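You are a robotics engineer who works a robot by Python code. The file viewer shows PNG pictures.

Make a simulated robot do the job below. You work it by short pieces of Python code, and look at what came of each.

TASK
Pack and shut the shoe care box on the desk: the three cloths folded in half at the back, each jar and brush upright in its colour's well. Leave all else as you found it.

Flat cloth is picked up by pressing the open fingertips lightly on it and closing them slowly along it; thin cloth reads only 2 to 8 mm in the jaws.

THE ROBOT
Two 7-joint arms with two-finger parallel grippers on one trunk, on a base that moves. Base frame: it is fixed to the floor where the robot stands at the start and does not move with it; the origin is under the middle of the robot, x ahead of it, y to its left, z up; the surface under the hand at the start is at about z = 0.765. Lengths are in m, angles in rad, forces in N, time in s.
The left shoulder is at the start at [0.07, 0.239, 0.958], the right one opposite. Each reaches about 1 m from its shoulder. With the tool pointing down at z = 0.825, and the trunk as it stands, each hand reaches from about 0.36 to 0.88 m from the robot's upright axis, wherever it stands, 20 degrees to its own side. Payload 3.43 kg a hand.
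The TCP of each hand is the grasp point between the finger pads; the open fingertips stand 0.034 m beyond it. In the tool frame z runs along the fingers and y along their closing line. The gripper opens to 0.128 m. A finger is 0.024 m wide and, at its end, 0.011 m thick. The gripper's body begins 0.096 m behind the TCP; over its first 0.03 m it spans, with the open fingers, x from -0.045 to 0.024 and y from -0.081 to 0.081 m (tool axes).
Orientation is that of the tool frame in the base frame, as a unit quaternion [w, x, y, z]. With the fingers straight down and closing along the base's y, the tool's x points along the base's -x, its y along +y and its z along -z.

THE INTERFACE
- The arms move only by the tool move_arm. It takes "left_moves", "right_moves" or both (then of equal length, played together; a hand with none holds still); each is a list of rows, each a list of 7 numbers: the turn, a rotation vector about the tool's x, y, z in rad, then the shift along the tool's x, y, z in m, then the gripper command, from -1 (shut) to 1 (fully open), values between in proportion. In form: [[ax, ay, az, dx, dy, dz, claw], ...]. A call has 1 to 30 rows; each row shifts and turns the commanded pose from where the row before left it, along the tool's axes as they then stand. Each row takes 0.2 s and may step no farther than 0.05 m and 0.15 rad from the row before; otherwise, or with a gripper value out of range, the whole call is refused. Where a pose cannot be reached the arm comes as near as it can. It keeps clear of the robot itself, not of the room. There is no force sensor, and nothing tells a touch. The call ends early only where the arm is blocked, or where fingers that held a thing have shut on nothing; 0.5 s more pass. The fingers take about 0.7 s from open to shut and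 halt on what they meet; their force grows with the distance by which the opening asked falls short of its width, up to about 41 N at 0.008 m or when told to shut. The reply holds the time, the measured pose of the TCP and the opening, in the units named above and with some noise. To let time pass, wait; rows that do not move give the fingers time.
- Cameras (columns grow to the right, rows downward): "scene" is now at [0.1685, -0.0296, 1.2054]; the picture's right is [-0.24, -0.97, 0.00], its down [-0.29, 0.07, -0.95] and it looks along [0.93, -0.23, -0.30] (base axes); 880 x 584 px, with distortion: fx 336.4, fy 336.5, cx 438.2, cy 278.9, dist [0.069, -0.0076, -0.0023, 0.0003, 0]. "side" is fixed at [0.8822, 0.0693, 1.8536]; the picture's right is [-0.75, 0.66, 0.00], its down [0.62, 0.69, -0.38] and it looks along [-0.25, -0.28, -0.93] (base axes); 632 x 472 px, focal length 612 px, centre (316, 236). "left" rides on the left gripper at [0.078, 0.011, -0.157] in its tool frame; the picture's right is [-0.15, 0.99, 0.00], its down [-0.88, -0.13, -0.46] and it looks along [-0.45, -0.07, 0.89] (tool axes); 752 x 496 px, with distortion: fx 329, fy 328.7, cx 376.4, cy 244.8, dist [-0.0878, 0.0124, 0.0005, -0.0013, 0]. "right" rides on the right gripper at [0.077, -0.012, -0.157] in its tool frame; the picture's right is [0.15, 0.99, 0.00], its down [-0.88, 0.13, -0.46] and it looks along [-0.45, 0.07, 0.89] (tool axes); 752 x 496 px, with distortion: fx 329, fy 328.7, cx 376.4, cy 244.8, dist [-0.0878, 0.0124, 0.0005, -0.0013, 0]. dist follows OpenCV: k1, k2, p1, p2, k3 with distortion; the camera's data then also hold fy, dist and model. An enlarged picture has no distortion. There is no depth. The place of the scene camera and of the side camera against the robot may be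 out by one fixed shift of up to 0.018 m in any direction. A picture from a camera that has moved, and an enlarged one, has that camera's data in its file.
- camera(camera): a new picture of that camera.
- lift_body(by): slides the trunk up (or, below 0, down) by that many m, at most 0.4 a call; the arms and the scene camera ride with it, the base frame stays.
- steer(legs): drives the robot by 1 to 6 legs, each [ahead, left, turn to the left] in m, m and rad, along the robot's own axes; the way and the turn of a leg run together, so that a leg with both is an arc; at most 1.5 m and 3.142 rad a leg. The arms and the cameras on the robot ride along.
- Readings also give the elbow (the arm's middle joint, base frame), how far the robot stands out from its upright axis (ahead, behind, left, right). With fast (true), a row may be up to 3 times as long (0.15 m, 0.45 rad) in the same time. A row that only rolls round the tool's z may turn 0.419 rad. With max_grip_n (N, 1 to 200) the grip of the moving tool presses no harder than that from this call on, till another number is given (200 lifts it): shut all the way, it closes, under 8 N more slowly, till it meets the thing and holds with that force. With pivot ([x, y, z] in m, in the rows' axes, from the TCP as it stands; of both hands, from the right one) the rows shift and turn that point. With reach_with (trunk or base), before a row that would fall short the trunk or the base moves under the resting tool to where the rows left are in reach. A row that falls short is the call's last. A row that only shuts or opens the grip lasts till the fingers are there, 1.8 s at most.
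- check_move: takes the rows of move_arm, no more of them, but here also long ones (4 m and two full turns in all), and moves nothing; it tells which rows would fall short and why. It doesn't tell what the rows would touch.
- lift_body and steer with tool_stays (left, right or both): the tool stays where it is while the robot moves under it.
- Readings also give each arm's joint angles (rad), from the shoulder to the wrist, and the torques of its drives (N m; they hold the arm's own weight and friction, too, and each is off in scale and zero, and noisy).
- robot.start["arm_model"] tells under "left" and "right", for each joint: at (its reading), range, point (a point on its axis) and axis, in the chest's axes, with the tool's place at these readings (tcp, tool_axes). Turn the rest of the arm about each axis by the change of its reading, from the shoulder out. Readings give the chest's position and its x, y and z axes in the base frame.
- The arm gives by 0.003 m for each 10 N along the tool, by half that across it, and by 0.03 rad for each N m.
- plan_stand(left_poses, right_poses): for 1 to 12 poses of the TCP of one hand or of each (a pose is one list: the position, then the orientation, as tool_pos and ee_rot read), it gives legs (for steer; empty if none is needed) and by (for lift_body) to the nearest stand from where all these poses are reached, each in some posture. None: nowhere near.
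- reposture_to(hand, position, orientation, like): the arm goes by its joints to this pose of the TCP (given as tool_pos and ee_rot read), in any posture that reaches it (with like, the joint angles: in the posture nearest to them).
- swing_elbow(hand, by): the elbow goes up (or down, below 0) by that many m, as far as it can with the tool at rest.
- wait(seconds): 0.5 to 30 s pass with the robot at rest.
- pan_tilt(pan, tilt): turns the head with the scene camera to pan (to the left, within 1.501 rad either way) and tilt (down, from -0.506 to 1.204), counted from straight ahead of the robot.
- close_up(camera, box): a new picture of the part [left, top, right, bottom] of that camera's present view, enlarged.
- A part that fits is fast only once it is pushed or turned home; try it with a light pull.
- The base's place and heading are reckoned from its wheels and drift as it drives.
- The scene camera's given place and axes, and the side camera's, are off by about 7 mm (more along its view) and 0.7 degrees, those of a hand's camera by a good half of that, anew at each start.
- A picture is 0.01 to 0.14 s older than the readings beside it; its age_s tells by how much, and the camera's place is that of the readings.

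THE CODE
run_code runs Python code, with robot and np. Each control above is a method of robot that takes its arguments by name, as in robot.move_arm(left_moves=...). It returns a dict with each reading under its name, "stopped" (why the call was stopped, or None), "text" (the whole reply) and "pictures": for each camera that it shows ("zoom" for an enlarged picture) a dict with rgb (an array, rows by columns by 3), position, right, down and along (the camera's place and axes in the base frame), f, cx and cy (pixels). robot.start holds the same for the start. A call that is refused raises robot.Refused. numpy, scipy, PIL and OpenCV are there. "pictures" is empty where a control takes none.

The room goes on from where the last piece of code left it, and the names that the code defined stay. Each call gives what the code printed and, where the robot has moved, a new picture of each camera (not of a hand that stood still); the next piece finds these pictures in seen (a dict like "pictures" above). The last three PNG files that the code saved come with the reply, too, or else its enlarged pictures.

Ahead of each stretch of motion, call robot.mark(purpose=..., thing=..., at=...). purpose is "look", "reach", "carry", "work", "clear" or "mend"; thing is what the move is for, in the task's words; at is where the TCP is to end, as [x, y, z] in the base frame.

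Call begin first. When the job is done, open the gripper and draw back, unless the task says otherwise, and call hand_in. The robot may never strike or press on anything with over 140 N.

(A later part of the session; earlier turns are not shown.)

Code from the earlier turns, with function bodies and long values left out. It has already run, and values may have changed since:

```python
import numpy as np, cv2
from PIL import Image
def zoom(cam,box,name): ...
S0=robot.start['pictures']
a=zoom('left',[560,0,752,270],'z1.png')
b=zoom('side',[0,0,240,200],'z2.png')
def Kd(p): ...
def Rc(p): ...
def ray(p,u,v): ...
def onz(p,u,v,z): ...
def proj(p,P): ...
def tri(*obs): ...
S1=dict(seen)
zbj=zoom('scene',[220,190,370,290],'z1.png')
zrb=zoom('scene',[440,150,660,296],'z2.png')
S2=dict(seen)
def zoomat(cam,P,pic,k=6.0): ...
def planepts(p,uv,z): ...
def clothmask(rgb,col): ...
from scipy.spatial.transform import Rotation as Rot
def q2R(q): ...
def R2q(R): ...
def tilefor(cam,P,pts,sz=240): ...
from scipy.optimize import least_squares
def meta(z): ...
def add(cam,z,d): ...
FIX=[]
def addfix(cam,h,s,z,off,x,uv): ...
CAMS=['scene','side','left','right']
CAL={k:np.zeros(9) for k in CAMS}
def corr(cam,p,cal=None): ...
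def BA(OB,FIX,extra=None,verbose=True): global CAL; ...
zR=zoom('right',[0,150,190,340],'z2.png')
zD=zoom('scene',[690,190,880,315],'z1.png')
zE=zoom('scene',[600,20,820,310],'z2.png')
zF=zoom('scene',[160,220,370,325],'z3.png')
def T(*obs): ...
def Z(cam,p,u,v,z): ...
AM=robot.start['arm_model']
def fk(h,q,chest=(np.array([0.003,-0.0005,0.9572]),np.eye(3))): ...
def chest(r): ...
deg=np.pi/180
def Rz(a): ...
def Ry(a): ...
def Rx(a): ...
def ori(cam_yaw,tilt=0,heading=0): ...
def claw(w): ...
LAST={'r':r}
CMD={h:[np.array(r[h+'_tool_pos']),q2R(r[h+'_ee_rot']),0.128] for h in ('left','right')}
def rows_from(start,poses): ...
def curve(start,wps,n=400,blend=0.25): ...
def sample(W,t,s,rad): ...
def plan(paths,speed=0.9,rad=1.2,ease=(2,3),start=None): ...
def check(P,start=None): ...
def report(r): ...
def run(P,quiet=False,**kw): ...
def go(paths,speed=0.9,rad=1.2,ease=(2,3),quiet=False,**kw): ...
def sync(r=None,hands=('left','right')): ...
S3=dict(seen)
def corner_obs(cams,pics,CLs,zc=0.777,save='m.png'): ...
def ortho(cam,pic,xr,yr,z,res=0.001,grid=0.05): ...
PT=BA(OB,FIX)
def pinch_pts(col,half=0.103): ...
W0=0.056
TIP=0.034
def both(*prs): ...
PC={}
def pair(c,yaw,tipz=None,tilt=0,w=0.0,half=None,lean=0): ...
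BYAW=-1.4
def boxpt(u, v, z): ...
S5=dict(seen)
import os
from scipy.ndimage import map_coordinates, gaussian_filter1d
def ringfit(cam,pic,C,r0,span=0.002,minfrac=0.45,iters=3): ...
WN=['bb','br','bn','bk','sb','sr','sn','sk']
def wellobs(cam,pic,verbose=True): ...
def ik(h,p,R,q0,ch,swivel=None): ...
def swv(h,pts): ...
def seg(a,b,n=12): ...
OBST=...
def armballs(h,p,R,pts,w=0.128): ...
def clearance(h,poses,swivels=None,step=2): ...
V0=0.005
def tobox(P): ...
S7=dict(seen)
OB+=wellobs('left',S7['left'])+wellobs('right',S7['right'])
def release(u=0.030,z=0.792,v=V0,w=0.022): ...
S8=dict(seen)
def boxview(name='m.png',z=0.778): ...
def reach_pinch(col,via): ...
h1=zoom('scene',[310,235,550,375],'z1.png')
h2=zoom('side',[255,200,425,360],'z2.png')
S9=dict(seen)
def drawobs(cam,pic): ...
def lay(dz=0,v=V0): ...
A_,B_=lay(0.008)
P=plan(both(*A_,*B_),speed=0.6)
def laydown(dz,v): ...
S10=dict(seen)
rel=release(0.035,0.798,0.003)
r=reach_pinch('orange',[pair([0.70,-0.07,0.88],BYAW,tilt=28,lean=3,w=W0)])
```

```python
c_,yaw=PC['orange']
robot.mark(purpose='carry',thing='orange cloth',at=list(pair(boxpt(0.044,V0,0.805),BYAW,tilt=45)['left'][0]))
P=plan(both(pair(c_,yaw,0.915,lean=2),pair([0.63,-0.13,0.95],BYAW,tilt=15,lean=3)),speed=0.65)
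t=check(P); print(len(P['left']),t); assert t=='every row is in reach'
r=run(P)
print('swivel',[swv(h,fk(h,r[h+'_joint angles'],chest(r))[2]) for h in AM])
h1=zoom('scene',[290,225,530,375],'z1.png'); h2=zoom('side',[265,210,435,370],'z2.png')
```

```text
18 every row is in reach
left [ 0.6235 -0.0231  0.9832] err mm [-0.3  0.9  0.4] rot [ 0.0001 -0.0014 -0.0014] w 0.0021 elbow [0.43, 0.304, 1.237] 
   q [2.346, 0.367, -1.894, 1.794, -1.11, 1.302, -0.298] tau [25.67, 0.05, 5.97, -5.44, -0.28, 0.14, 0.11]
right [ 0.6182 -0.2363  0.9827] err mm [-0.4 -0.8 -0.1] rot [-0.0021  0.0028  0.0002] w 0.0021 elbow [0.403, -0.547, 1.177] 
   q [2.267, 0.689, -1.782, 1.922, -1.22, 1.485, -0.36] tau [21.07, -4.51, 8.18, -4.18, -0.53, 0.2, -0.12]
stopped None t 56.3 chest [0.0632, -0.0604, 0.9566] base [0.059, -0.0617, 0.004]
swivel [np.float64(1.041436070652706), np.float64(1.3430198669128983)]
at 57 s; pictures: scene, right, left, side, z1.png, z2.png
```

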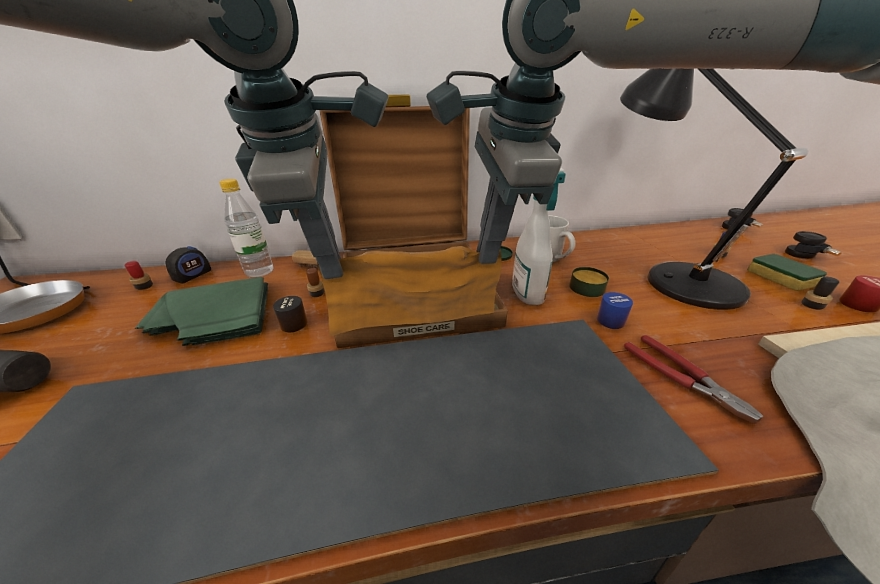

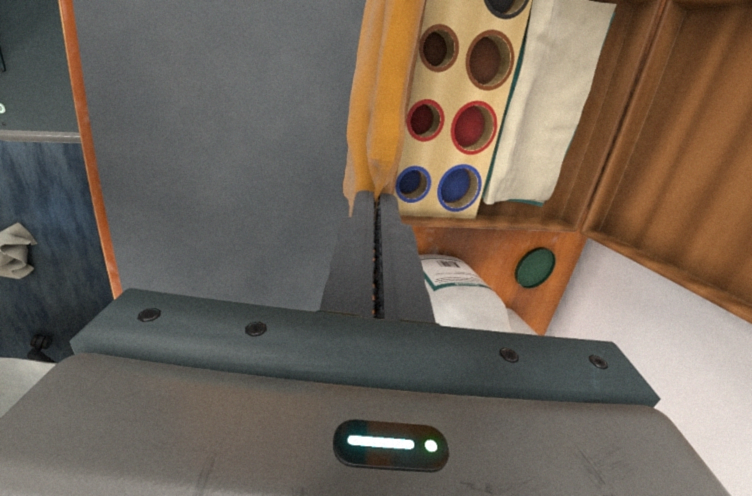

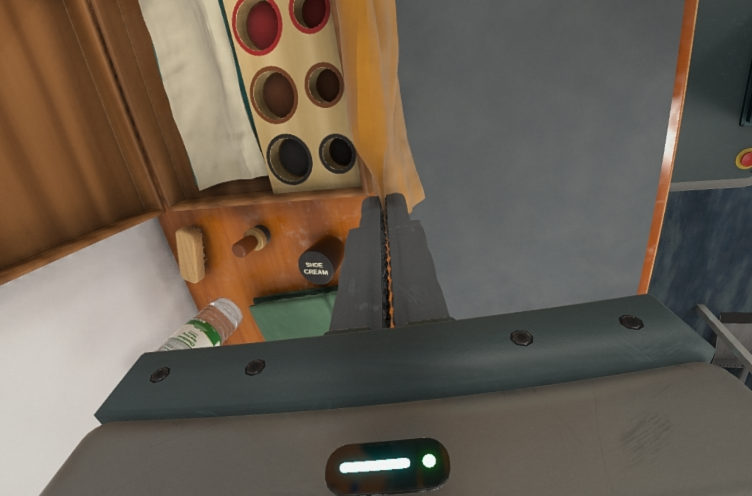

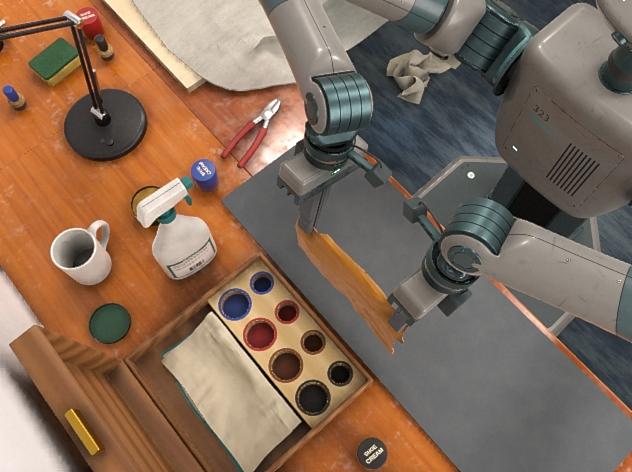

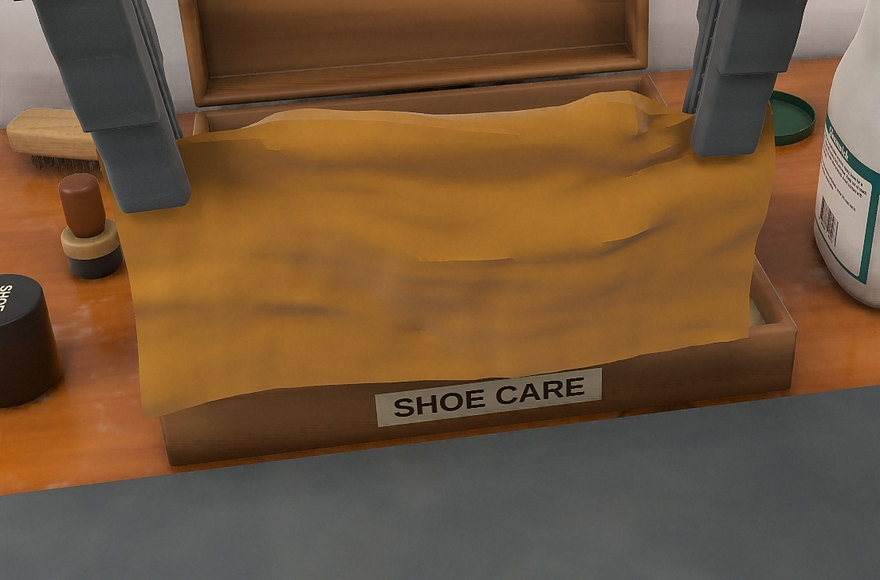

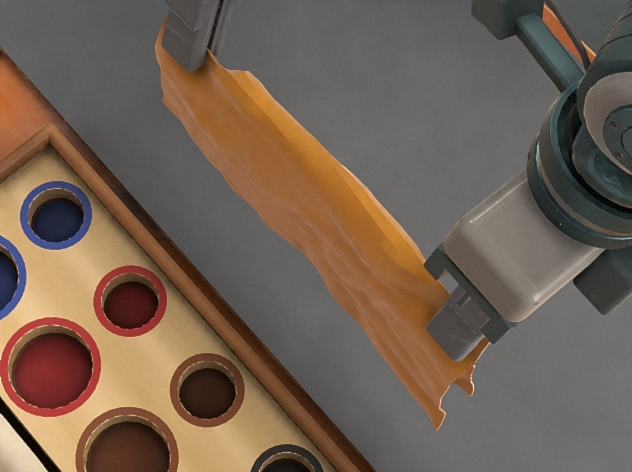

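```python
S12=dict(seen)
print('L',T(('scene',h1,143,417),('side',h2,472,396)),'R',T(('scene',h1,748,338),('side',h2,162,98)))
def lay(dz=0,v=V0):
    L=lambda u,z,t:pair(boxpt(u,v,z+dz),BYAW,tilt=t,lean=3)
    return [L(0.0,0.938,35),L(0.146,0.903,45)],[L(0.144,0.882,45),L(0.117,0.858,45),L(0.08,0.823,45),L(0.054,0.797,45),L(0.042,0.792,45)]
r=laydown(0.012,0.002)
```

```text
L (array([ 0.6247, -0.0038,  0.852 ]), [0.0002, 0.0002]) R (array([ 0.6327, -0.2572,  0.8442]), [0.0, 0.0])
left [ 0.8377 -0.046   0.8282] err mm [0.1 1.2 0.2] rot [ 0.0017  0.0039 -0.0008] w 0.0021 elbow [0.516, 0.24, 1.137] 
   q [2.047, 0.204, -2.176, 1.621, -1.991, 0.885, 0.063] tau [32.56, 2.2, 6.18, -4.57, -0.37, 0.37, 0.02]
right [ 0.8323 -0.2595  0.8281] err mm [-0.2 -0.8  0.1] rot [0.0009 0.0004 0.0031] w 0.0021 elbow [0.47, -0.539, 1.062] 
   q [1.901, 0.663, -1.944, 1.792, -2.129, 1.023, -0.208] tau [26.19, -1.65, 10.58, -1.59, -0.7, 0.12, -0.05]
stopped None t 61.3 chest [0.0641, -0.0606, 0.958] base [0.059, -0.0618, 0.004]
at 61 s; pictures: scene, right, left, side
```

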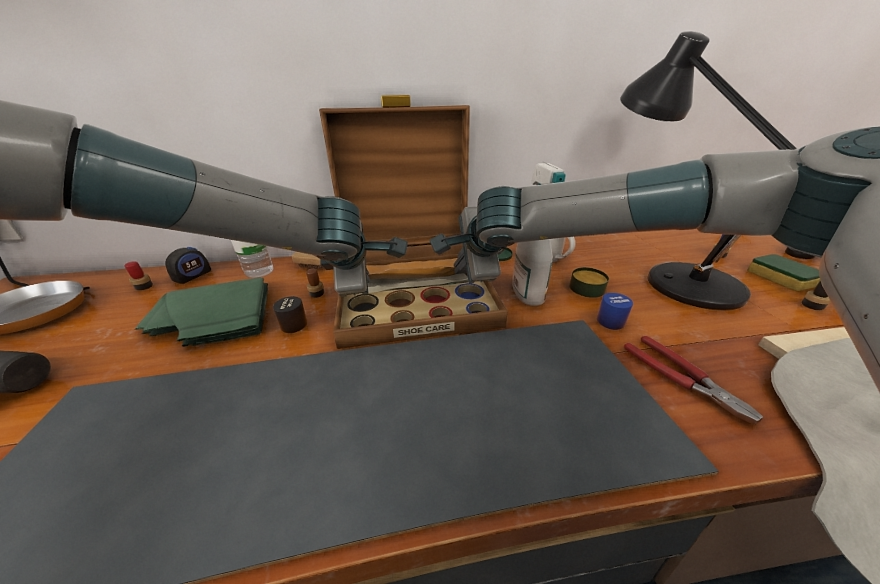

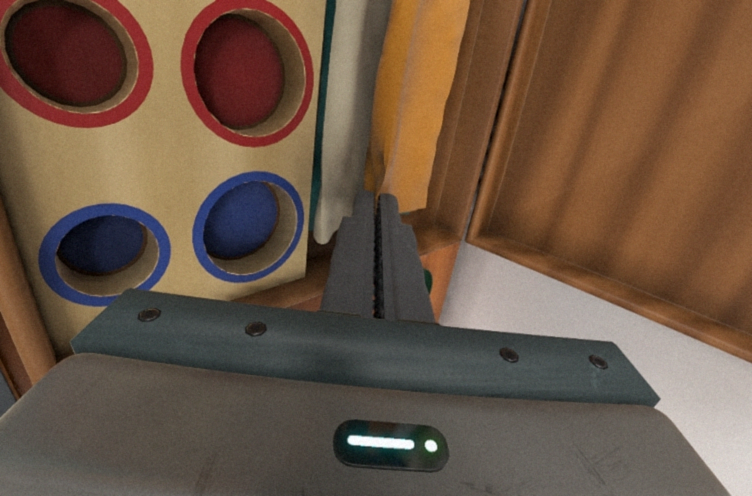

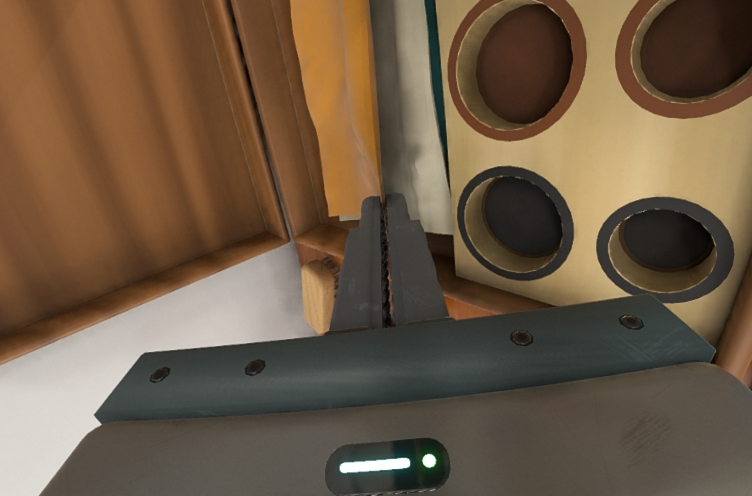

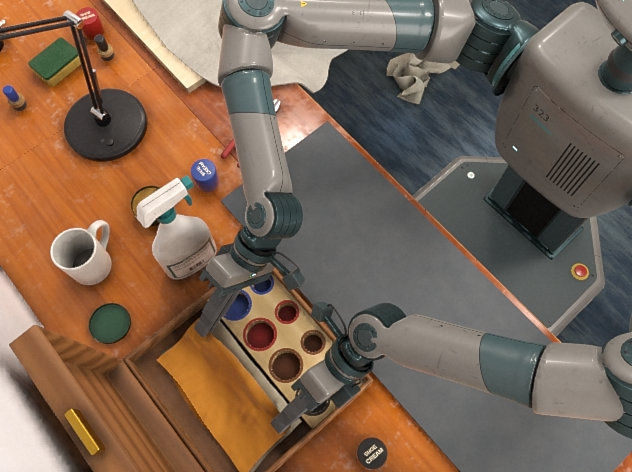

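```python
S13=dict(seen)
rel=release(0.042,0.804,0.002)
robot.mark(purpose='clear',thing='orange cloth',at=list(rel[-1]['left'][0]))
r=run(both(*rel))
h=boxview(z=0.788)
```

```text
left [ 0.8059 -0.0454  0.8751] err mm [-0.6  1.   0.4] rot [ 0.0021  0.0007 -0.002 ] w 0.0301 elbow [0.494, 0.251, 1.174] 
   q [2.147, 0.23, -2.15, 1.717, -1.925, 0.932, 0.066] tau [31.52, 1.8, 6.29, -5.28, -0.39, 0.2, -0.01]
right [ 0.8008 -0.2589  0.8749] err mm [-0.5 -1.   0.2] rot [0.0022 0.0017 0.0037] w 0.0301 elbow [0.451, -0.55, 1.093] 
   q [2.0, 0.695, -1.934, 1.881, -2.051, 1.084, -0.206] tau [25.97, -3.35, 10.41, -1.75, -0.7, -0.17, 0.0]
stopped None t 63.3 chest [0.0638, -0.0606, 0.958] base [0.059, -0.0618, 0.004]
at 63 s; pictures: scene, right, left, side, m.png
```

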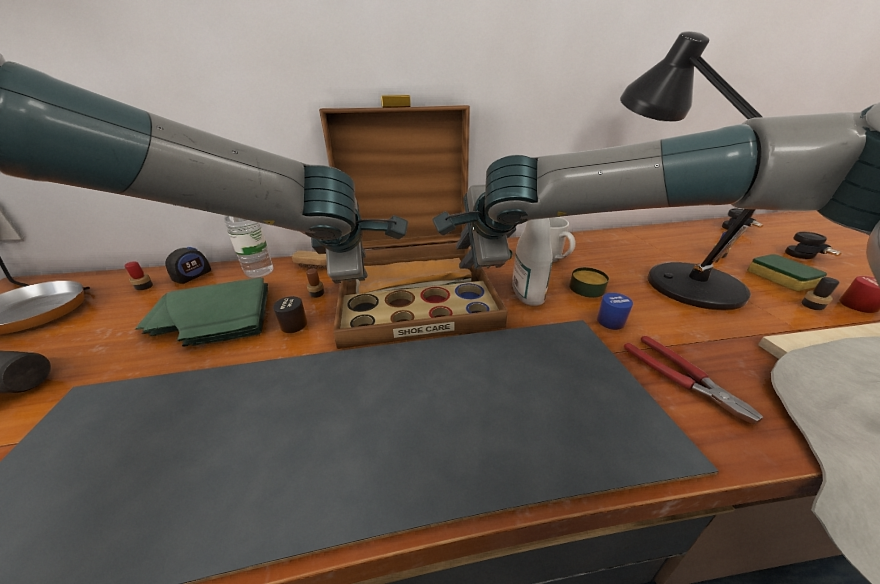

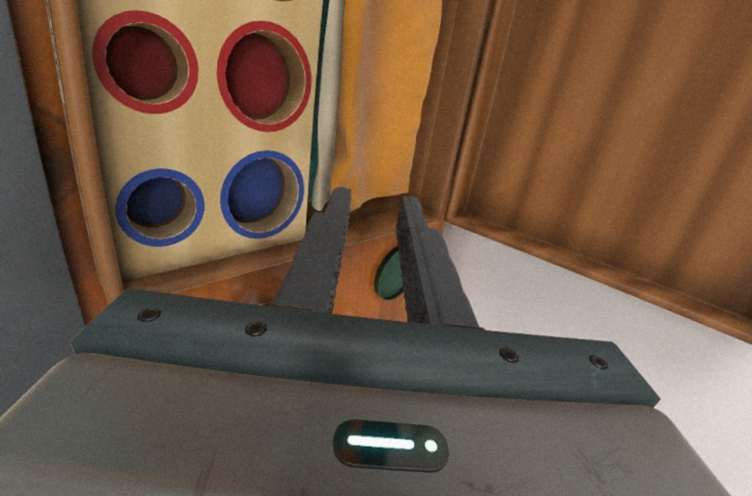

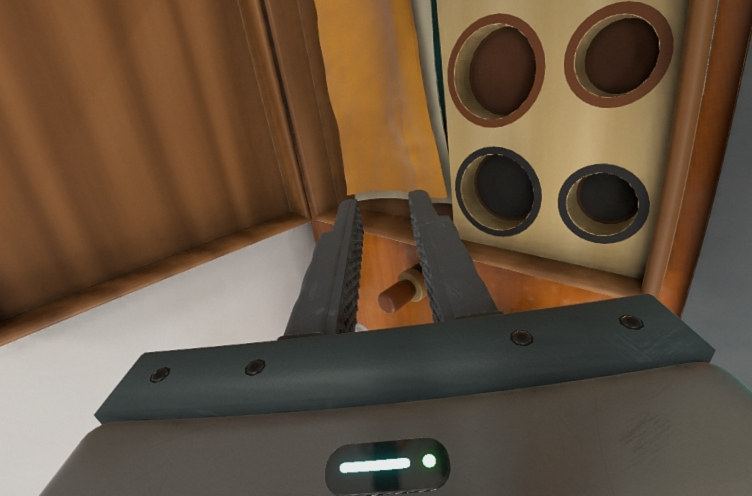

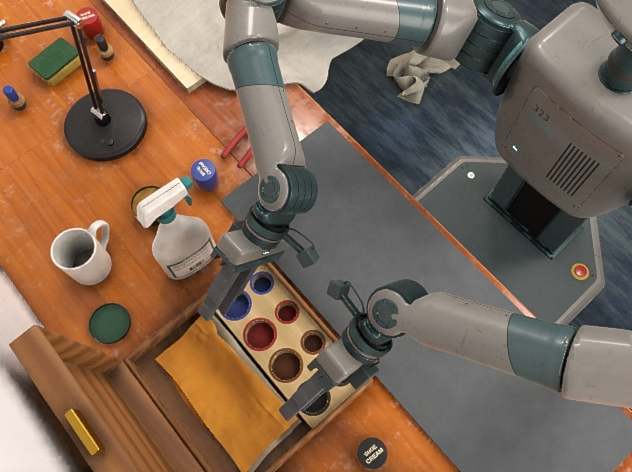

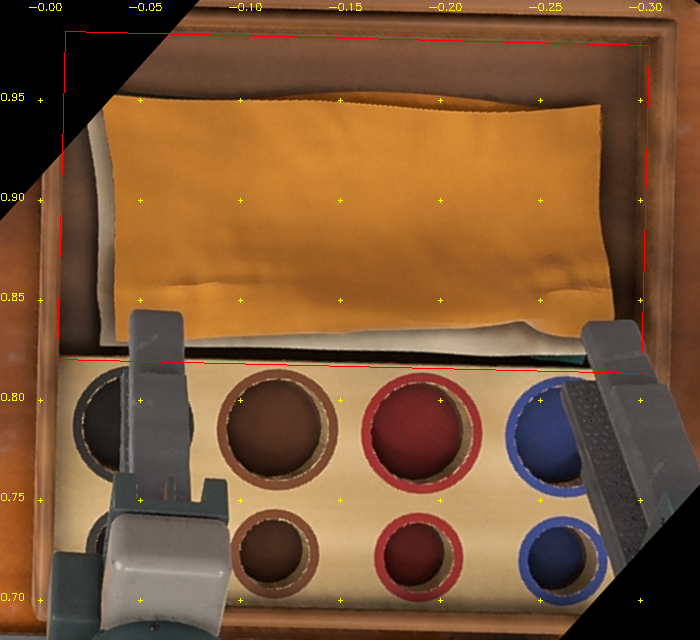

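```python
S14=dict(seen)
RO={'b':0.0303,'s':0.0223}
def wellobs(cam,pic,verbose=False,span=0.0035,names=WN,minfrac=0.7):
    out=[]
    for n in names:
        f=ringfit(cam,pic,PT[n],RO[n[0]],span=span,minfrac=0.3,iters=3)
        if f: f=ringfit(cam,pic,f[0],RO[n[0]],span=0.0015,minfrac=minfrac,iters=2)
        if f and f[3]<0.0003 and abs(f[1]-RO[n[0]])<0.0012:
            u,v=proj(corr(cam,pic),f[0])[0]; out.append((cam,n,meta(pic),u,v))
            if verbose: print(cam,n,np.round(1000*(f[0]-PT[n]),1)[:2],'r',round(f[1],4),round(f[2],2),round(1000*f[3],2))
    return out
startpos=[np.array(S['%s'%c]['position']) for S,c in ((S0,'scene'),(S0,'left'),(S0,'right'),(S1,'scene'),(S2,'scene'))]
def isS(o): return o[0]!='side' and min(np.linalg.norm(np.array(o[2]['position'])-p) for p in startpos)<0.004
for S in (S7,S8,S9,S10,S12,S13,S14):
    for cam in ('left','right'): OB+=wellobs(cam,S[cam])
OB+=wellobs('scene',robot.close_up(camera='scene',box=[330,260,510,350])['pictures']['zoom'])
def BA2(OB,FIX):
    global CAL,TS
    names=sorted({o[1] for o in OB}); names=[n for n in names if sum(o[1]==n for o in OB)>=2]
    ob=[o for o in OB if o[1] in names]
    X0=np.array([tri(*[(corr(o[0],o[2]),o[3],o[4]) for o in ob if o[1]==n])[0] for n in names])
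    def pre(o):
        p=o[2]; oo,rr=ray(p,o[3],o[4]); R=Rc(p); return CAMS.index(o[0]),oo,R,R@rr,isS(o)
    P1=[pre(o) for o in ob+FIX]
    ci,O,RR,RC,gs=[np.array([a[k] for a in P1]) for k in range(5)]
    pi=np.array([names.index(o[1]) for o in ob]); XF=np.array([o[1] for o in FIX]).reshape(-1,3)
    sig=np.array([[0.007]*3+[0.005,0.005,0.008]+[0.008]*3]*2+[[0.005]*3+[0.003,0.003,0.004]+[0.0007]*3]*2)
    def f(x,raw=False):
        cal=x[:36].reshape(4,9); ts=x[36:39]; X=x[39:].reshape(-1,3); RS=Rz(ts[2]); tS=np.r_[ts[:2],0]
        XX=np.vstack([X[pi],XF@RS.T+tS]); dR=Rot.from_rotvec(cal[:,:3]).as_matrix()
        pos=O+np.einsum('nji,nj->ni',RR,cal[ci,3:6])+cal[ci,6:9]
        d=np.einsum('nji,nj->ni',RR,np.einsum('nij,nj->ni',dR[ci],RC))
        pos[gs]=pos[gs]@RS.T+tS; d[gs]=d[gs]@RS.T
        v=XX-pos; e=np.cross(d,v); L=np.linalg.norm(v,axis=1)
        if raw: return np.linalg.norm(e,axis=1)
        w=1/np.hypot(0.0004,0.0009*L); w[len(ob):]*=np.where(ci[len(ob):]>=2,2,1)
        return np.concatenate([(e*w[:,None]).ravel(),(cal/sig).ravel(),ts/[0.002,0.002,0.003]])
    s=least_squares(f,np.r_[np.array([CAL[k] for k in CAMS]).ravel(),0,0,0,X0.ravel()],loss='soft_l1',x_scale=0.001)
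    CAL={k:s.x[9*i:9*i+9] for i,k in enumerate(CAMS)}; TS=s.x[36:39]; e=f(s.x,True)
    for k in CAMS: print(k,CAL[k])
    print('TS',TS,'n',len(ob),'rms mm',1000*np.sqrt(np.mean(e**2)),[(o[0],o[1] if isinstance(o[1],str) else 'fix',round(float(1000*x),1)) for o,x in zip(ob+FIX,e) if x>0.0013])
    return dict(zip(names,s.x[39:].reshape(-1,3)))
PT=BA2(OB,FIX)
for n in WN: print(n,PT[n],tobox(PT[n]))
for n in ('jk','topFR','topFL','trayL','trayR'): print(n,PT[n],tobox(PT[n]))
for cam in ('left','right'): wellobs(cam,S14[cam],True); wellobs(cam,S12[cam],True)
```

```text
scene [ 0.0029 -0.0062  0.0096 -0.005  -0.0014  0.0077 -0.007  -0.0069  0.0017]
side [ 0.0012 -0.0025  0.0085  0.0009 -0.0027 -0.0002 -0.0073 -0.0028  0.0027]
left [-0.0034 -0.0053  0.0028 -0.0046  0.0021  0.0016 -0.0008 -0.0001 -0.0014]
right [-0.0109  0.0003  0.0046  0.0014  0.0025 -0.0028  0.0006 -0.0004 -0.0021]
TS [ 0.0002 -0.0002  0.0004] n 212 rms mm 0.4892391398953276 [('side', 'trayR', 2.0), ('side', 'trayL', 2.8), ('left', 'trayL', 1.3), ('scene', 'fix', 2.0), ('side', 'fix', 2.4)]
bb [ 0.7829 -0.2608  0.7895] [-0.0315 -0.1071  0.7895]
br [ 0.7845 -0.189   0.79  ] [-0.0316 -0.0352  0.79  ]
bn [ 0.7863 -0.1171  0.79  ] [-0.0316  0.0366  0.79  ]
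bk [ 0.7882 -0.0454  0.79  ] [-0.0314  0.1084  0.79  ]
sb [ 0.7213 -0.2595  0.7888] [-0.0931 -0.1073  0.7888]
sr [ 0.723  -0.1875  0.7893] [-0.0931 -0.0352  0.7893]
sn [ 0.7246 -0.1156  0.7897] [-0.0933  0.0367  0.7897]
sk [ 0.7265 -0.0438  0.7898] [-0.0932  0.1085  0.7898]
jk [0.7777 0.0864 0.813 ] [-0.0452  0.2399  0.813 ]
topFR [ 0.6856 -0.3028  0.8043] [-0.1278 -0.1515  0.8043]
topFL [0.6955 0.0038 0.8044] [-0.1254  0.1553  0.8044]
trayL [ 0.8209 -0.0082  0.7917] [0.0003 0.1464 0.7917]
trayR [ 0.8155 -0.3002  0.7895] [ 0.002  -0.1457  0.7895]
left bn [0.1 0.1] r 0.0302 1.0 0.09
left bk [0.1 0.1] r 0.0302 1.0 0.09
left sn [0.1 0.1] r 0.0223 0.88 0.01
left sk [0.1 0.1] r 0.0223 1.0 0.0
left br [-0.1  0.2] r 0.0301 0.73 0.1
left bn [0.  0.1] r 0.0302 1.0 0.1
left bk [0.1 0.1] r 0.0302 1.0 0.11
left sn [-0.1  0.1] r 0.0223 1.0 0.11
left sk [-0.1  0.2] r 0.0222 0.94 0.1
right bb [-0.1  0.1] r 0.0301 1.0 0.1
right br [-0.1  0. ] r 0.0301 1.0 0.1
right sb [-0.1  0. ] r 0.0223 1.0 0.08
right sr [-0.1  0.1] r 0.0223 1.0 0.01
right bb [-0.4 -0.1] r 0.03 1.0 0.18
right br [-0.4 -0. ] r 0.03 1.0 0.2
right bn [-0.2 -0.1] r 0.0301 1.0 0.1
right sb [-0.3  0. ] r 0.0222 1.0 0.11
right sr [-0.4  0.1] r 0.0222 0.89 0.11
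right sn [-0.1 -0. ] r 0.0222 0.92 0.1
at 63 s; pictures: 218_zoom.png
```

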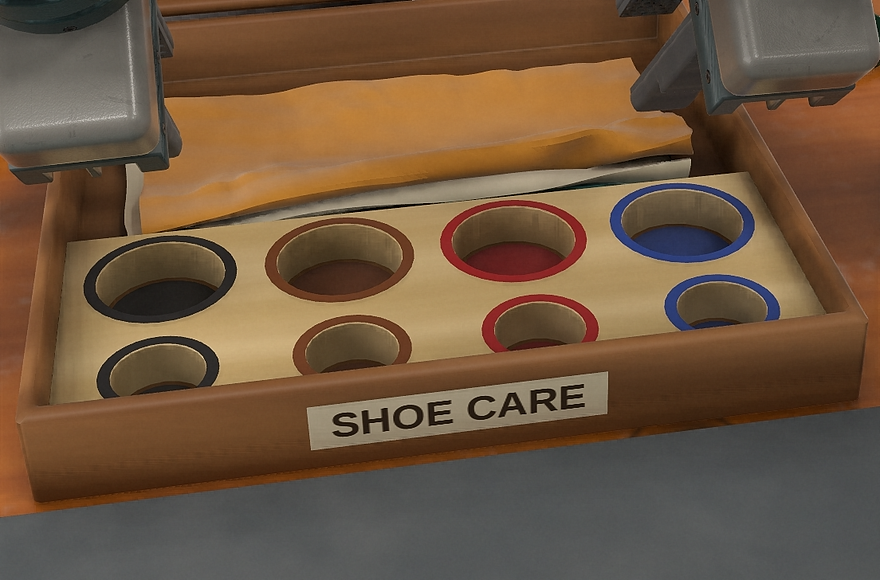

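```python
JAR=[(0.022,0.0,0.048)]; BR=[(0.0135,0.0,0.012),(0.015,0.012,0.022),(0.0095,0.022,0.056)]
def overlay(cam,pic,xy,model,z0=0.765,crop=None,scale=1,col=(0,255,0)):
    p=corr(cam,pic); im=pic['rgb'].copy(); th=np.linspace(0,2*np.pi,60)
    if scale!=1: im=cv2.resize(im,None,fx=scale,fy=scale,interpolation=cv2.INTER_CUBIC)
    for r_,a,b_ in model:
        pts=np.vstack([proj(p,np.c_[xy[0]+r_*np.cos(th),xy[1]+r_*np.sin(th),np.full(60,z0+z)]) for z in (a,b_)])
        hull=cv2.convexHull((((pts+0.5)*scale-0.5)*16).astype(np.int32)); cv2.polylines(im,[hull],True,col,1,cv2.LINE_AA,4)
    if crop:
        u,v=((proj(p,[xy[0],xy[1],z0+model[-1][2]/2])[0]+0.5)*scale).astype(int); im=np.pad(im,((crop,crop),(crop,crop),(0,0))); h=crop//2
        im=im[v+crop-h:v+crop+h,u+crop-h:u+crop+h]
        if im.shape[:2]!=(crop,crop): im=np.zeros((crop,crop,3),np.uint8)
    return im
IT={'jk':np.array([0.7777,0.0864]),'bn':np.array([0.877,0.055]),'jb':np.array([0.6604,-0.5004])}
zj=zoomat('scene',np.r_[IT['jk'],0.79],corr('scene',S14['scene'])); zj2=zoomat('side',np.r_[IT['jk'],0.79],corr('side',S14['side']))
zb=zoomat('scene',np.r_[IT['bn'],0.79],corr('scene',S14['scene'])); zb2=zoomat('left',np.r_[IT['bn'],0.79],corr('left',S14['left']))
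row1=[overlay('scene',zj,IT['jk'],JAR,crop=330),overlay('side',zj2,IT['jk'],JAR,crop=330),overlay('left',S12['left'],IT['jk'],JAR,crop=330,scale=5)]
row2=[overlay('scene',zb,IT['bn'],BR,crop=330),overlay('left',zb2,IT['bn'],BR,crop=330),overlay('left',S12['left'],IT['bn'],BR,crop=330,scale=6)]
Image.fromarray(np.vstack([np.hstack(row1),np.hstack(row2)])).save('m.png')
# inner radius of wells
for n in ('bk','sk'):
    im=overlay('left',S14['left'],PT[n],[({'bk':0.0245,'sk':0.0165}[n],0,0),({'bk':0.0245,'sk':0.0165}[n],-0.018,-0.018)],z0=0.79,crop=440,scale=4)
    Image.fromarray(im).save(n+'.png')
```

```text
at 63 s; pictures: m.png, bk.png, sk.png
```

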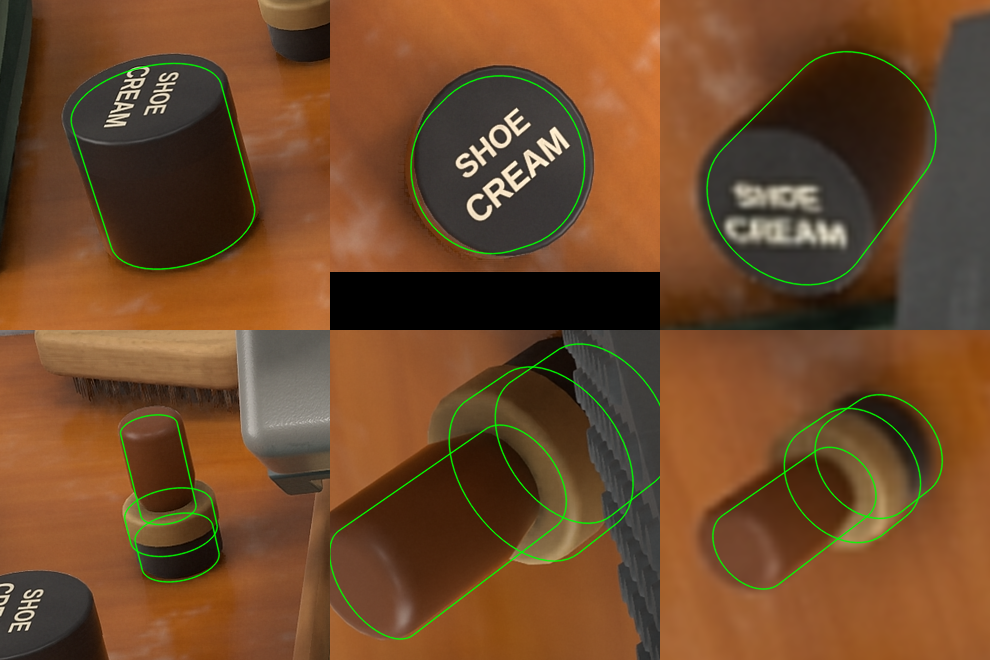

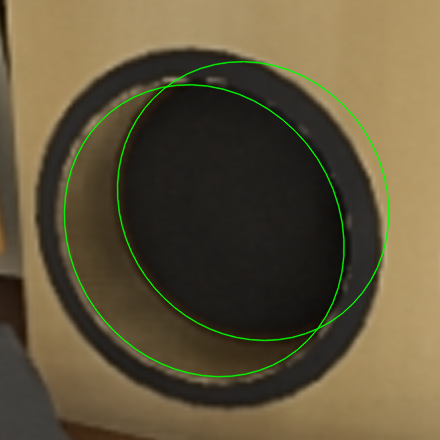

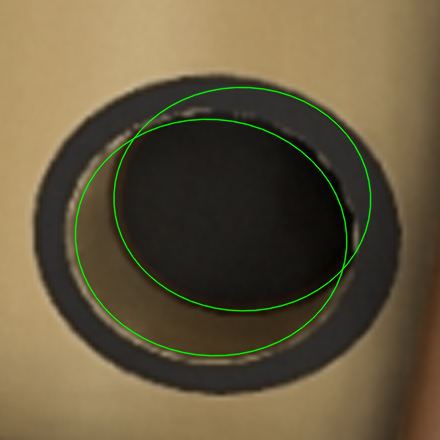

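```python
TH=np.linspace(0,2*np.pi,48,endpoint=False)
def outline(p,C,model,axis=None):
    """silhouette polygons of stacked rounded cylinders standing at C"""
    Rm=np.eye(3) if axis is None else axis; polys=[]
    for r_,a,b_,e in model:
        rings=[(r_-e,a),(r_-0.3*e,a+0.3*e),(r_,a+e),(r_,b_-e),(r_-0.3*e,b_-0.3*e),(r_-e,b_)]
        X=np.vstack([np.c_[q*np.cos(TH),q*np.sin(TH),np.full(len(TH),z)] for q,z in rings])@Rm.T+C
        polys.append(cv2.convexHull(proj(p,X).astype(np.float32))[:,0].astype(float))
    return polys
def sdist(polys,pts):
    ds=[]
    for P_ in polys:
        E=np.roll(P_,-1,0)-P_; L=np.linalg.norm(E,axis=1); k=L>1e-6; N=np.c_[E[k,1],-E[k,0]]/L[k,None]
        if ((P_[k]-P_.mean(0))*N).sum()<0: N=-N
        ds.append((((pts[:,None]-P_[k][None])*N[None]).sum(-1)).max(1))
    return np.min(ds,0)
def edges(p,pic,C,model,span,axis=None):
    polys=outline(p,C,model,axis); scale=p['f']/((C-p['position'])@p['along']); S_=[];N_=[]
    for P_ in polys:
        Q=np.vstack([P_,P_[:1]]); s=np.r_[0,np.cumsum(np.linalg.norm(np.diff(Q,axis=0),axis=1))]; t=np.arange(0,s[-1],0.0015*scale)
        A=np.c_[np.interp(t,s,Q[:,0]),np.interp(t,s,Q[:,1])]; d=np.roll(A,-1,0)-np.roll(A,1,0); n=np.c_[d[:,1],-d[:,0]]; n/=np.linalg.norm(n,axis=1)[:,None]
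        if ((A-A.mean(0))*n).sum()<0: n=-n
        k=sdist(polys,A)>-0.0002*scale; S_.append(A[k]);N_.append(n[k])
    A=np.vstack(S_);n=np.vstack(N_); ds=np.linspace(-span,span,41)*scale
    U=A[:,None]+n[:,None]*ds[None,:,None]; H,W=pic['rgb'].shape[:2]; ok=((U[...,0]>1)&(U[...,0]<W-2)&(U[...,1]>1)&(U[...,1]<H-2)).all(1)
    img=np.log(pic['rgb'].astype(float)+15)
    prof=np.stack([map_coordinates(img[...,k],[U[...,1],U[...,0]],order=1,mode='nearest') for k in range(3)],-1)
    g=gaussian_filter1d(prof,max(1,0.7/(ds[1]-ds[0])),axis=1,order=1); g=np.linalg.norm(g,axis=2)+2*np.linalg.norm(g-g.mean(2,keepdims=True),axis=2)
    i=g.argmax(1); ok&=(i>1)&(i<39)&(g.max(1)>2*np.median(g,axis=1))
    return U[np.arange(len(A)),i][ok],scale
def fitobj(views,C,mk,par=(),freez=False,spans=(0.004,0.002,0.0012),show=None,crop=300):
    C=np.array(C,float); par=np.array(par,float); V=[(corr(c,p),p) for c,p in views]; nz=3 if freez else 2
    for sp in spans:
        E=[edges(p,pic,C,mk(par),sp) for p,pic in V]
        def f(x):
            Cx=C.copy(); Cx[:nz]=x[:nz]
            return np.concatenate([sdist(outline(p,Cx,mk(x[nz:])),e)/s for (p,_),(e,s) in zip(V,E) if len(e)])
        s_=least_squares(f,np.r_[C[:nz],par],loss='cauchy',f_scale=0.0003,x_scale=0.001,diff_step=None,jac=lambda x:np.array([(f(x+1e-4*k)-f(x-1e-4*k))/2e-4 for k in np.eye(len(x))]).T)
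        C[:nz]=s_.x[:nz]; par=s_.x[nz:]
    if show:
        tiles=[]
        for (p,pic),(e,s) in zip(V,E):
            k=crop/(0.085*s); u,v=proj(p,C+[0,0,0.028])[0]; M=np.array([[k,0,crop/2-k*u],[0,k,crop/2-k*v]])
            im=cv2.warpAffine(pic['rgb'],M,(crop,crop),flags=cv2.INTER_CUBIC)
            for P_ in outline(p,C,mk(par)): cv2.polylines(im,[((P_*k+M[:,2])*16).astype(np.int32)],True,(0,255,0),1,cv2.LINE_AA,4)
            tiles.append(im)
        Image.fromarray(np.hstack(tiles)).save(show)
    return C,par,round(float(np.median(np.abs(s_.fun))*1000),2)
mkJ=lambda q:[(q[0],0,0.036,0.002),(q[1],0.034,q[2],0.0015)]
mkB=lambda q:[(q[0],0,q[1]+0.002,0.0015),(q[2],q[1],q[3],0.002),(q[4],q[3]-0.004,q[5],0.004)]
J=fitobj([('scene',zj),('side',zj2),('left',S12['left']),('left',S5['left'])],np.r_[IT['jk'],0.765],mkJ,[0.0225,0.023,0.05],show='z1.png'); print(J)
B=fitobj([('scene',zb),('left',zb2),('left',S12['left']),('left',S5['left'])],[0.879,0.055,0.765],mkB,[0.014,0.014,0.015,0.024,0.01,0.06],show='z2.png'); print(B)
```

```text
(array([0.7773, 0.0863, 0.765 ]), array([0.0239, 0.0242, 0.0513]), 0.08)
(array([0.8796, 0.0549, 0.765 ]), array([0.0149, 0.0132, 0.016 , 0.025 , 0.0109, 0.0592]), 0.1)
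at 63 s; pictures: z1.png, z2.png
```

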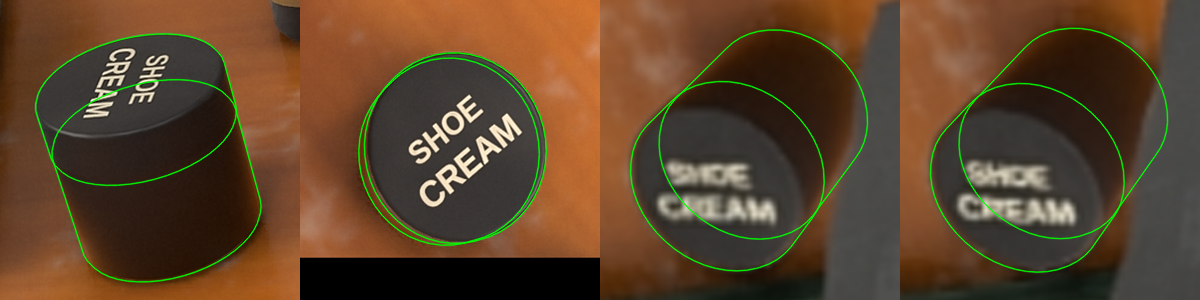

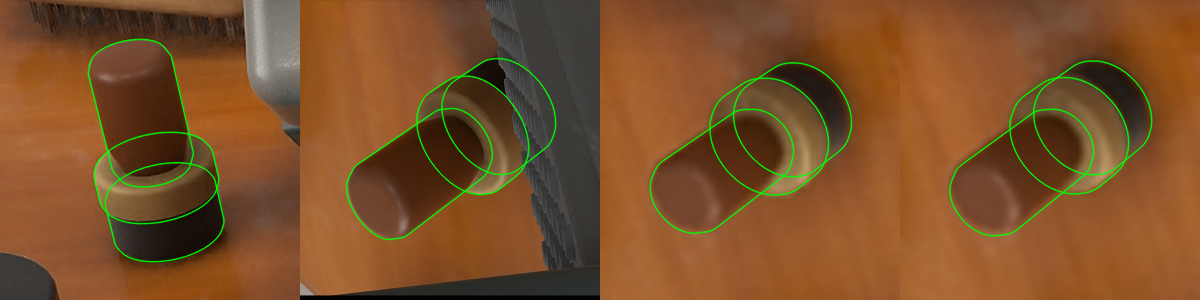

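```python
JP=np.array([0.0239,0.0242,0.0513]); BP=np.array([0.0149,0.0132,0.016,0.025,0.0109,0.0592])
MJ=mkJ(JP); MB=mkB(BP)
IT={'black jar':J[0],'brown brush':B[0]}
sc=corr('scene',S14['scene'])
def sz(P,cam='scene',pics=None): return zoomat(cam,np.r_[P[:2],0.79],corr(cam,(pics or S14)[cam]))
jobs={'red jar':([0.6148,-0.9704],MJ,[('scene',zD),('right',zR),('side',b)]),
 'black brush':([0.6298,-0.8935],MB,[('scene',zD),('right',zR),('side',b)]),
 'blue brush':([0.8407,-0.9099],MB,[('side',b),('right',zR),('right',S3['right'])]),
 'blue jar':([0.6604,-0.5004],MJ,[('side',b),('scene',sz([0.66,-0.5])),('left',S3['left'])]),
 'brown jar':([0.480,0.689],MJ,[('scene',zbj),('left',a),('scene',S1['scene'])]),
 'red brush':([0.988,0.421],MB,[('scene',zrb),('scene',zF),('scene',sz([0.988,0.421]))])}
ims=[]
for n,(xy,M,views) in jobs.items():
    C,_,e=fitobj(views,[*xy,0.765],lambda q:M,show='t.png',crop=160); IT[n]=C; print(n,C,e); ims.append(np.array(Image.open('t.png')))
os.remove('t.png')
Image.fromarray(np.vstack([np.hstack(ims[i:i+2]) for i in (0,2,4)])).save('m.png')
print('lamp cap',T(('scene',S2['scene'],694,39),('scene',S3['scene'],690,37)),'joint',T(('scene',S2['scene'],695,57),('scene',S3['scene'],694,55)))
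print('shade left',T(('scene',S2['scene'],628,95),('scene',S3['scene'],621,98)))
z1=zoom('scene',[590,15,830,175],'z1.png')
```

```text
red jar [ 0.6141 -0.9665  0.765 ] 0.1
black brush [ 0.6301 -0.8918  0.765 ] 0.17
blue brush [ 0.8423 -0.9112  0.765 ] 0.02
blue jar [ 0.6606 -0.5016  0.765 ] 0.12
brown jar [0.4774 0.6837 0.765 ] 0.11
red brush [0.9887 0.4212 0.765 ] 0.21
lamp cap (array([ 0.6548, -0.4711,  1.1949]), [0.0001, 0.0001]) joint (array([ 0.4984, -0.3383,  1.1762]), [0.0015, 0.0015])
shade left (array([ 1.0094, -0.6656,  1.1075]), [0.0002, 0.0002])
at 63 s; pictures: m.png, z1.png
```

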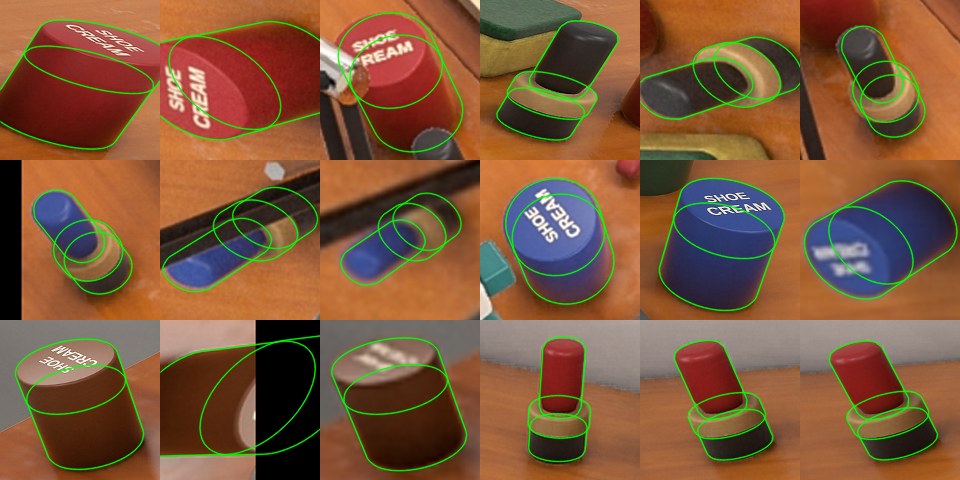

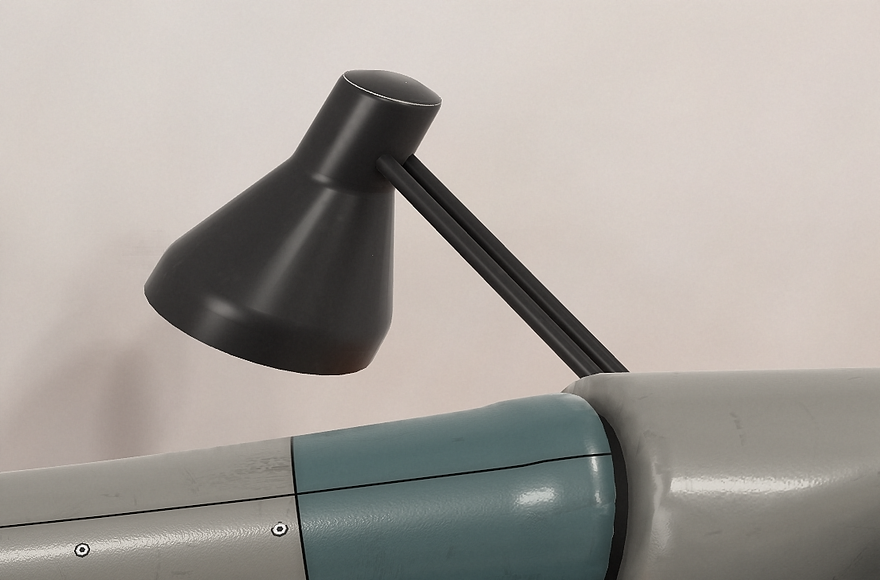

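```python
ps=corr('side',b); o1_,r1=ray(ps,160,47); _,r2=ray(ps,0,79); nrm=np.cross(r1,r2)
for nm,uv in (('joint',(398,163)),('cap',(392,85)),('shade centre',(268,318))):
    o,rr=ray(corr('scene',z1),*uv); t=((o1_-o)@nrm)/(rr@nrm); X=o+t*rr
    n2=np.array([-0.2,0.98,0]); t2=((np.array([0.691,-0.756,1.037])-o)@n2)/(rr@n2)
    print(nm,X,'in arm plane',o+t2*rr)
```

```text
joint [ 0.9004 -0.7168  1.1717] in arm plane [ 0.8973 -0.7139  1.1717]
cap [ 0.8536 -0.6561  1.204 ] in arm plane [ 0.9136 -0.7106  1.2067]
shade centre [ 1.556  -1.2252  1.0241] in arm plane [ 0.9469 -0.7038  1.0937]
at 63 s; pictures: none, as the robot has not moved
```

```python
OBST['lamp']=[(seg((0.735,-0.747,0.79),(0.691,-0.756,1.037),20),0.02),(seg((0.685,-0.775,1.037),(0.695,-0.737,1.037),4),0.016),(seg((0.691,-0.756,1.037),(0.90,-0.715,1.172),20),0.016),(seg((0.91,-0.712,1.19),(0.93,-0.708,1.14),4),0.04),(seg((0.94,-0.705,1.11),(0.947,-0.704,1.094),2),0.08)]
def gpose(C,kind,cam_yaw,tilt=0,heading=None):
    """TCP pose that grips an upright item whose foot is at C"""
    if heading is None: heading=cam_yaw
    R=ori(cam_yaw,tilt,heading); C=np.array(C,float); th=tilt*deg
    if tilt==0: tip=C+[0,0,0.030 if kind=='jar' else 0.033]
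    else:
        fw=Rz(heading*deg)@np.array([1.,0,0]); d=0.004 if tilt<=36 else (0.001 if tilt<=44 else -0.001)
        tip=C+fw*(0.012*np.cos(th)-d)+np.array([0,0,(0.027 if kind=='jar' else 0.032)+0.012*np.sin(th)])
    return tip-TIP*R[:,2],R
OPEN={'jar':0.072,'brush':0.046}
def wp(pose,dz=0,w=0.0): return (pose[0]+np.array([0,0,dz]),pose[1],w)
def at(xyz,R,w): return (np.array(xyz,float),R,w)
def merge(*plans):
    """play single-hand plans together; the shorter one waits at its end"""
    P={}
    for p in plans: P.update(p)
    n=max(len(v) for v in P.values()); return {h:v+[v[-1]]*(n-len(v)) for h,v in P.items()}
def delay(P,k): return {h:[tuple(CMD[h])]*k+v for h,v in P.items()}
def checklong(P):
    n=len(next(iter(P.values()))); idx=sorted(set(np.linspace(0,n-1,min(n,30)).round().astype(int)))
    return check({h:[v[i] for i in idx] for h,v in P.items()})
def gap(P):
    r=LAST['r']; ch=chest(r); q={h:np.array(r[h+'_joint angles']) for h in AM}; sw={h:swv(h,fk(h,q[h],ch)[2]) for h in AM}; out=[]
    n=len(next(iter(P.values())))
    for i in range(0,n):
        Bs={}
        for h in AM:
            p,R,w=P[h][i] if h in P else CMD[h]
            q[h],(P_,R_,pts,_)=ik(h,p,R,q[h],ch,sw[h]); Bs[h]=armballs(h,p,R,pts,w)
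        X,Y=[np.array([b[0] for b in Bs[h]]) for h in AM]; a_,b_=[np.array([b[1] for b in Bs[h]]) for h in AM]
        out.append(round(float((np.linalg.norm(X[:,None]-Y[None],axis=2)-a_[:,None]-b_[None]).min()),3))
    return out
G={}
G['black jar']=gpose(IT['black jar'],'jar',-91.4); G['black brush']=gpose(IT['black brush'],'brush',-45,28)
PL=plan({'left':[at([0.775,0.03,0.92],ori(-91.4,15,0),0.06),wp(G['black jar'],0.055,0.072),wp(G['black jar'],0,0.072)]},speed=0.55)
PR=plan({'right':[at([0.60,-0.275,0.93],ori(60,35,0),0.046),at([0.50,-0.62,0.92],ori(-10,25,-25),0.046),wp(G['black brush'],0.055,0.046),wp(G['black brush'],0,0.046)]},speed=0.9)
P=merge(PL,PR); print(len(PL['left']),len(PR['right']),checklong(P)); print(clearance('right',P['right'],[1.0,1.35,1.6],step=1)); print(gap(P))
```

```text
14 23 every row is in reach
({1.0: {'spray': 0.056, 'lamp': 0.035}, 1.35: {'spray': 0.056, 'lamp': 0.035}, 1.6: {'spray': 0.056, 'lamp': 0.035}}, array([ 2.166 ,  1.4043, -2.068 ,  1.252 , -1.7958,  1.2863,  0.6373]))
[0.017, 0.044, 0.079, 0.116, 0.155, 0.194, 0.238, 0.288, 0.345, 0.359, 0.359, 0.359, 0.359, 0.359, 0.359, 0.359, 0.359, 0.359, 0.359, 0.359, 0.359, 0.359, 0.359]
at 63 s; pictures: scene, side
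```

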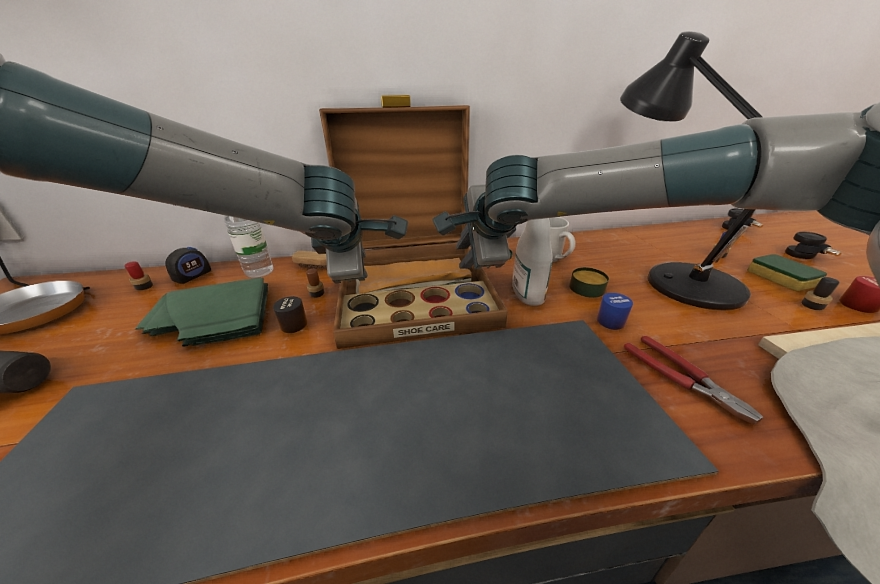

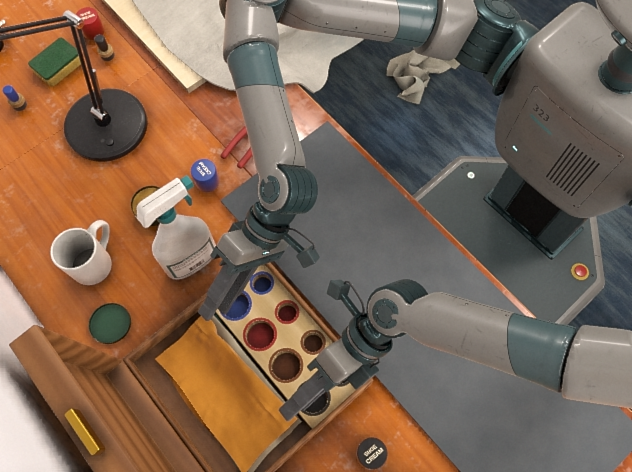

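```python
PR=plan({'right':[at([0.60,-0.275,0.93],ori(60,35,0),0.046),at([0.47,-0.62,0.92],ori(-10,25,-25),0.046),at([0.53,-0.85,0.90],ori(-40,28,-40),0.046),wp(G['black brush'],0.058,0.046),wp(G['black brush'],0,0.046)]},speed=0.92)
P=merge(PL,PR); t=checklong(P); cl=clearance('right',P['right'],[1.35],step=1); print(len(PR['right']),t,cl, clearance('right',P['right'][-1:],[1.35]))
assert t=='every row is in reach' and min(cl[0][1.35].values())>0.034
robot.mark(purpose='reach',thing='black jar and black brush',at=list(G['black jar'][0]))
r=run(P,max_grip_n=15)
```

```text
24 every row is in reach ({1.35: {'spray': 0.056, 'lamp': 0.035}}, array([ 2.5012,  1.3278, -2.5656,  1.2373, -1.6505,  1.1647,  0.6522])) ({1.35: {'lamp': 0.049}}, array([ 2.5012,  1.3278, -2.5656,  1.2373, -1.6505,  1.1647,  0.6522]))
left [0.7772 0.0872 0.8295] err mm [-0.1  0.9  0.5] rot [-0.     -0.0028 -0.001 ] w 0.0721 elbow [0.512, 0.301, 1.108] 
   q [1.988, 0.354, -2.047, 1.258, -1.098, 1.401, -0.827] tau [34.61, -1.09, 6.15, -4.21, 0.11, 0.16, 0.05]
right [ 0.6234 -0.8851  0.8331] err mm [-0.1  0.1  0.4] rot [-0.0006  0.0011 -0.    ] w 0.0461 elbow [0.218, -0.718, 0.997] 
   q [2.161, 1.412, -2.035, 1.265, -1.812, 1.309, 0.639] tau [14.4, -16.25, 9.95, -0.21, -0.38, -0.37, -0.09]
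stopped None t 69.4 chest [0.0633, -0.0617, 0.9547] base [0.059, -0.0618, 0.004]
at 69 s; pictures: scene, right, left, side
```

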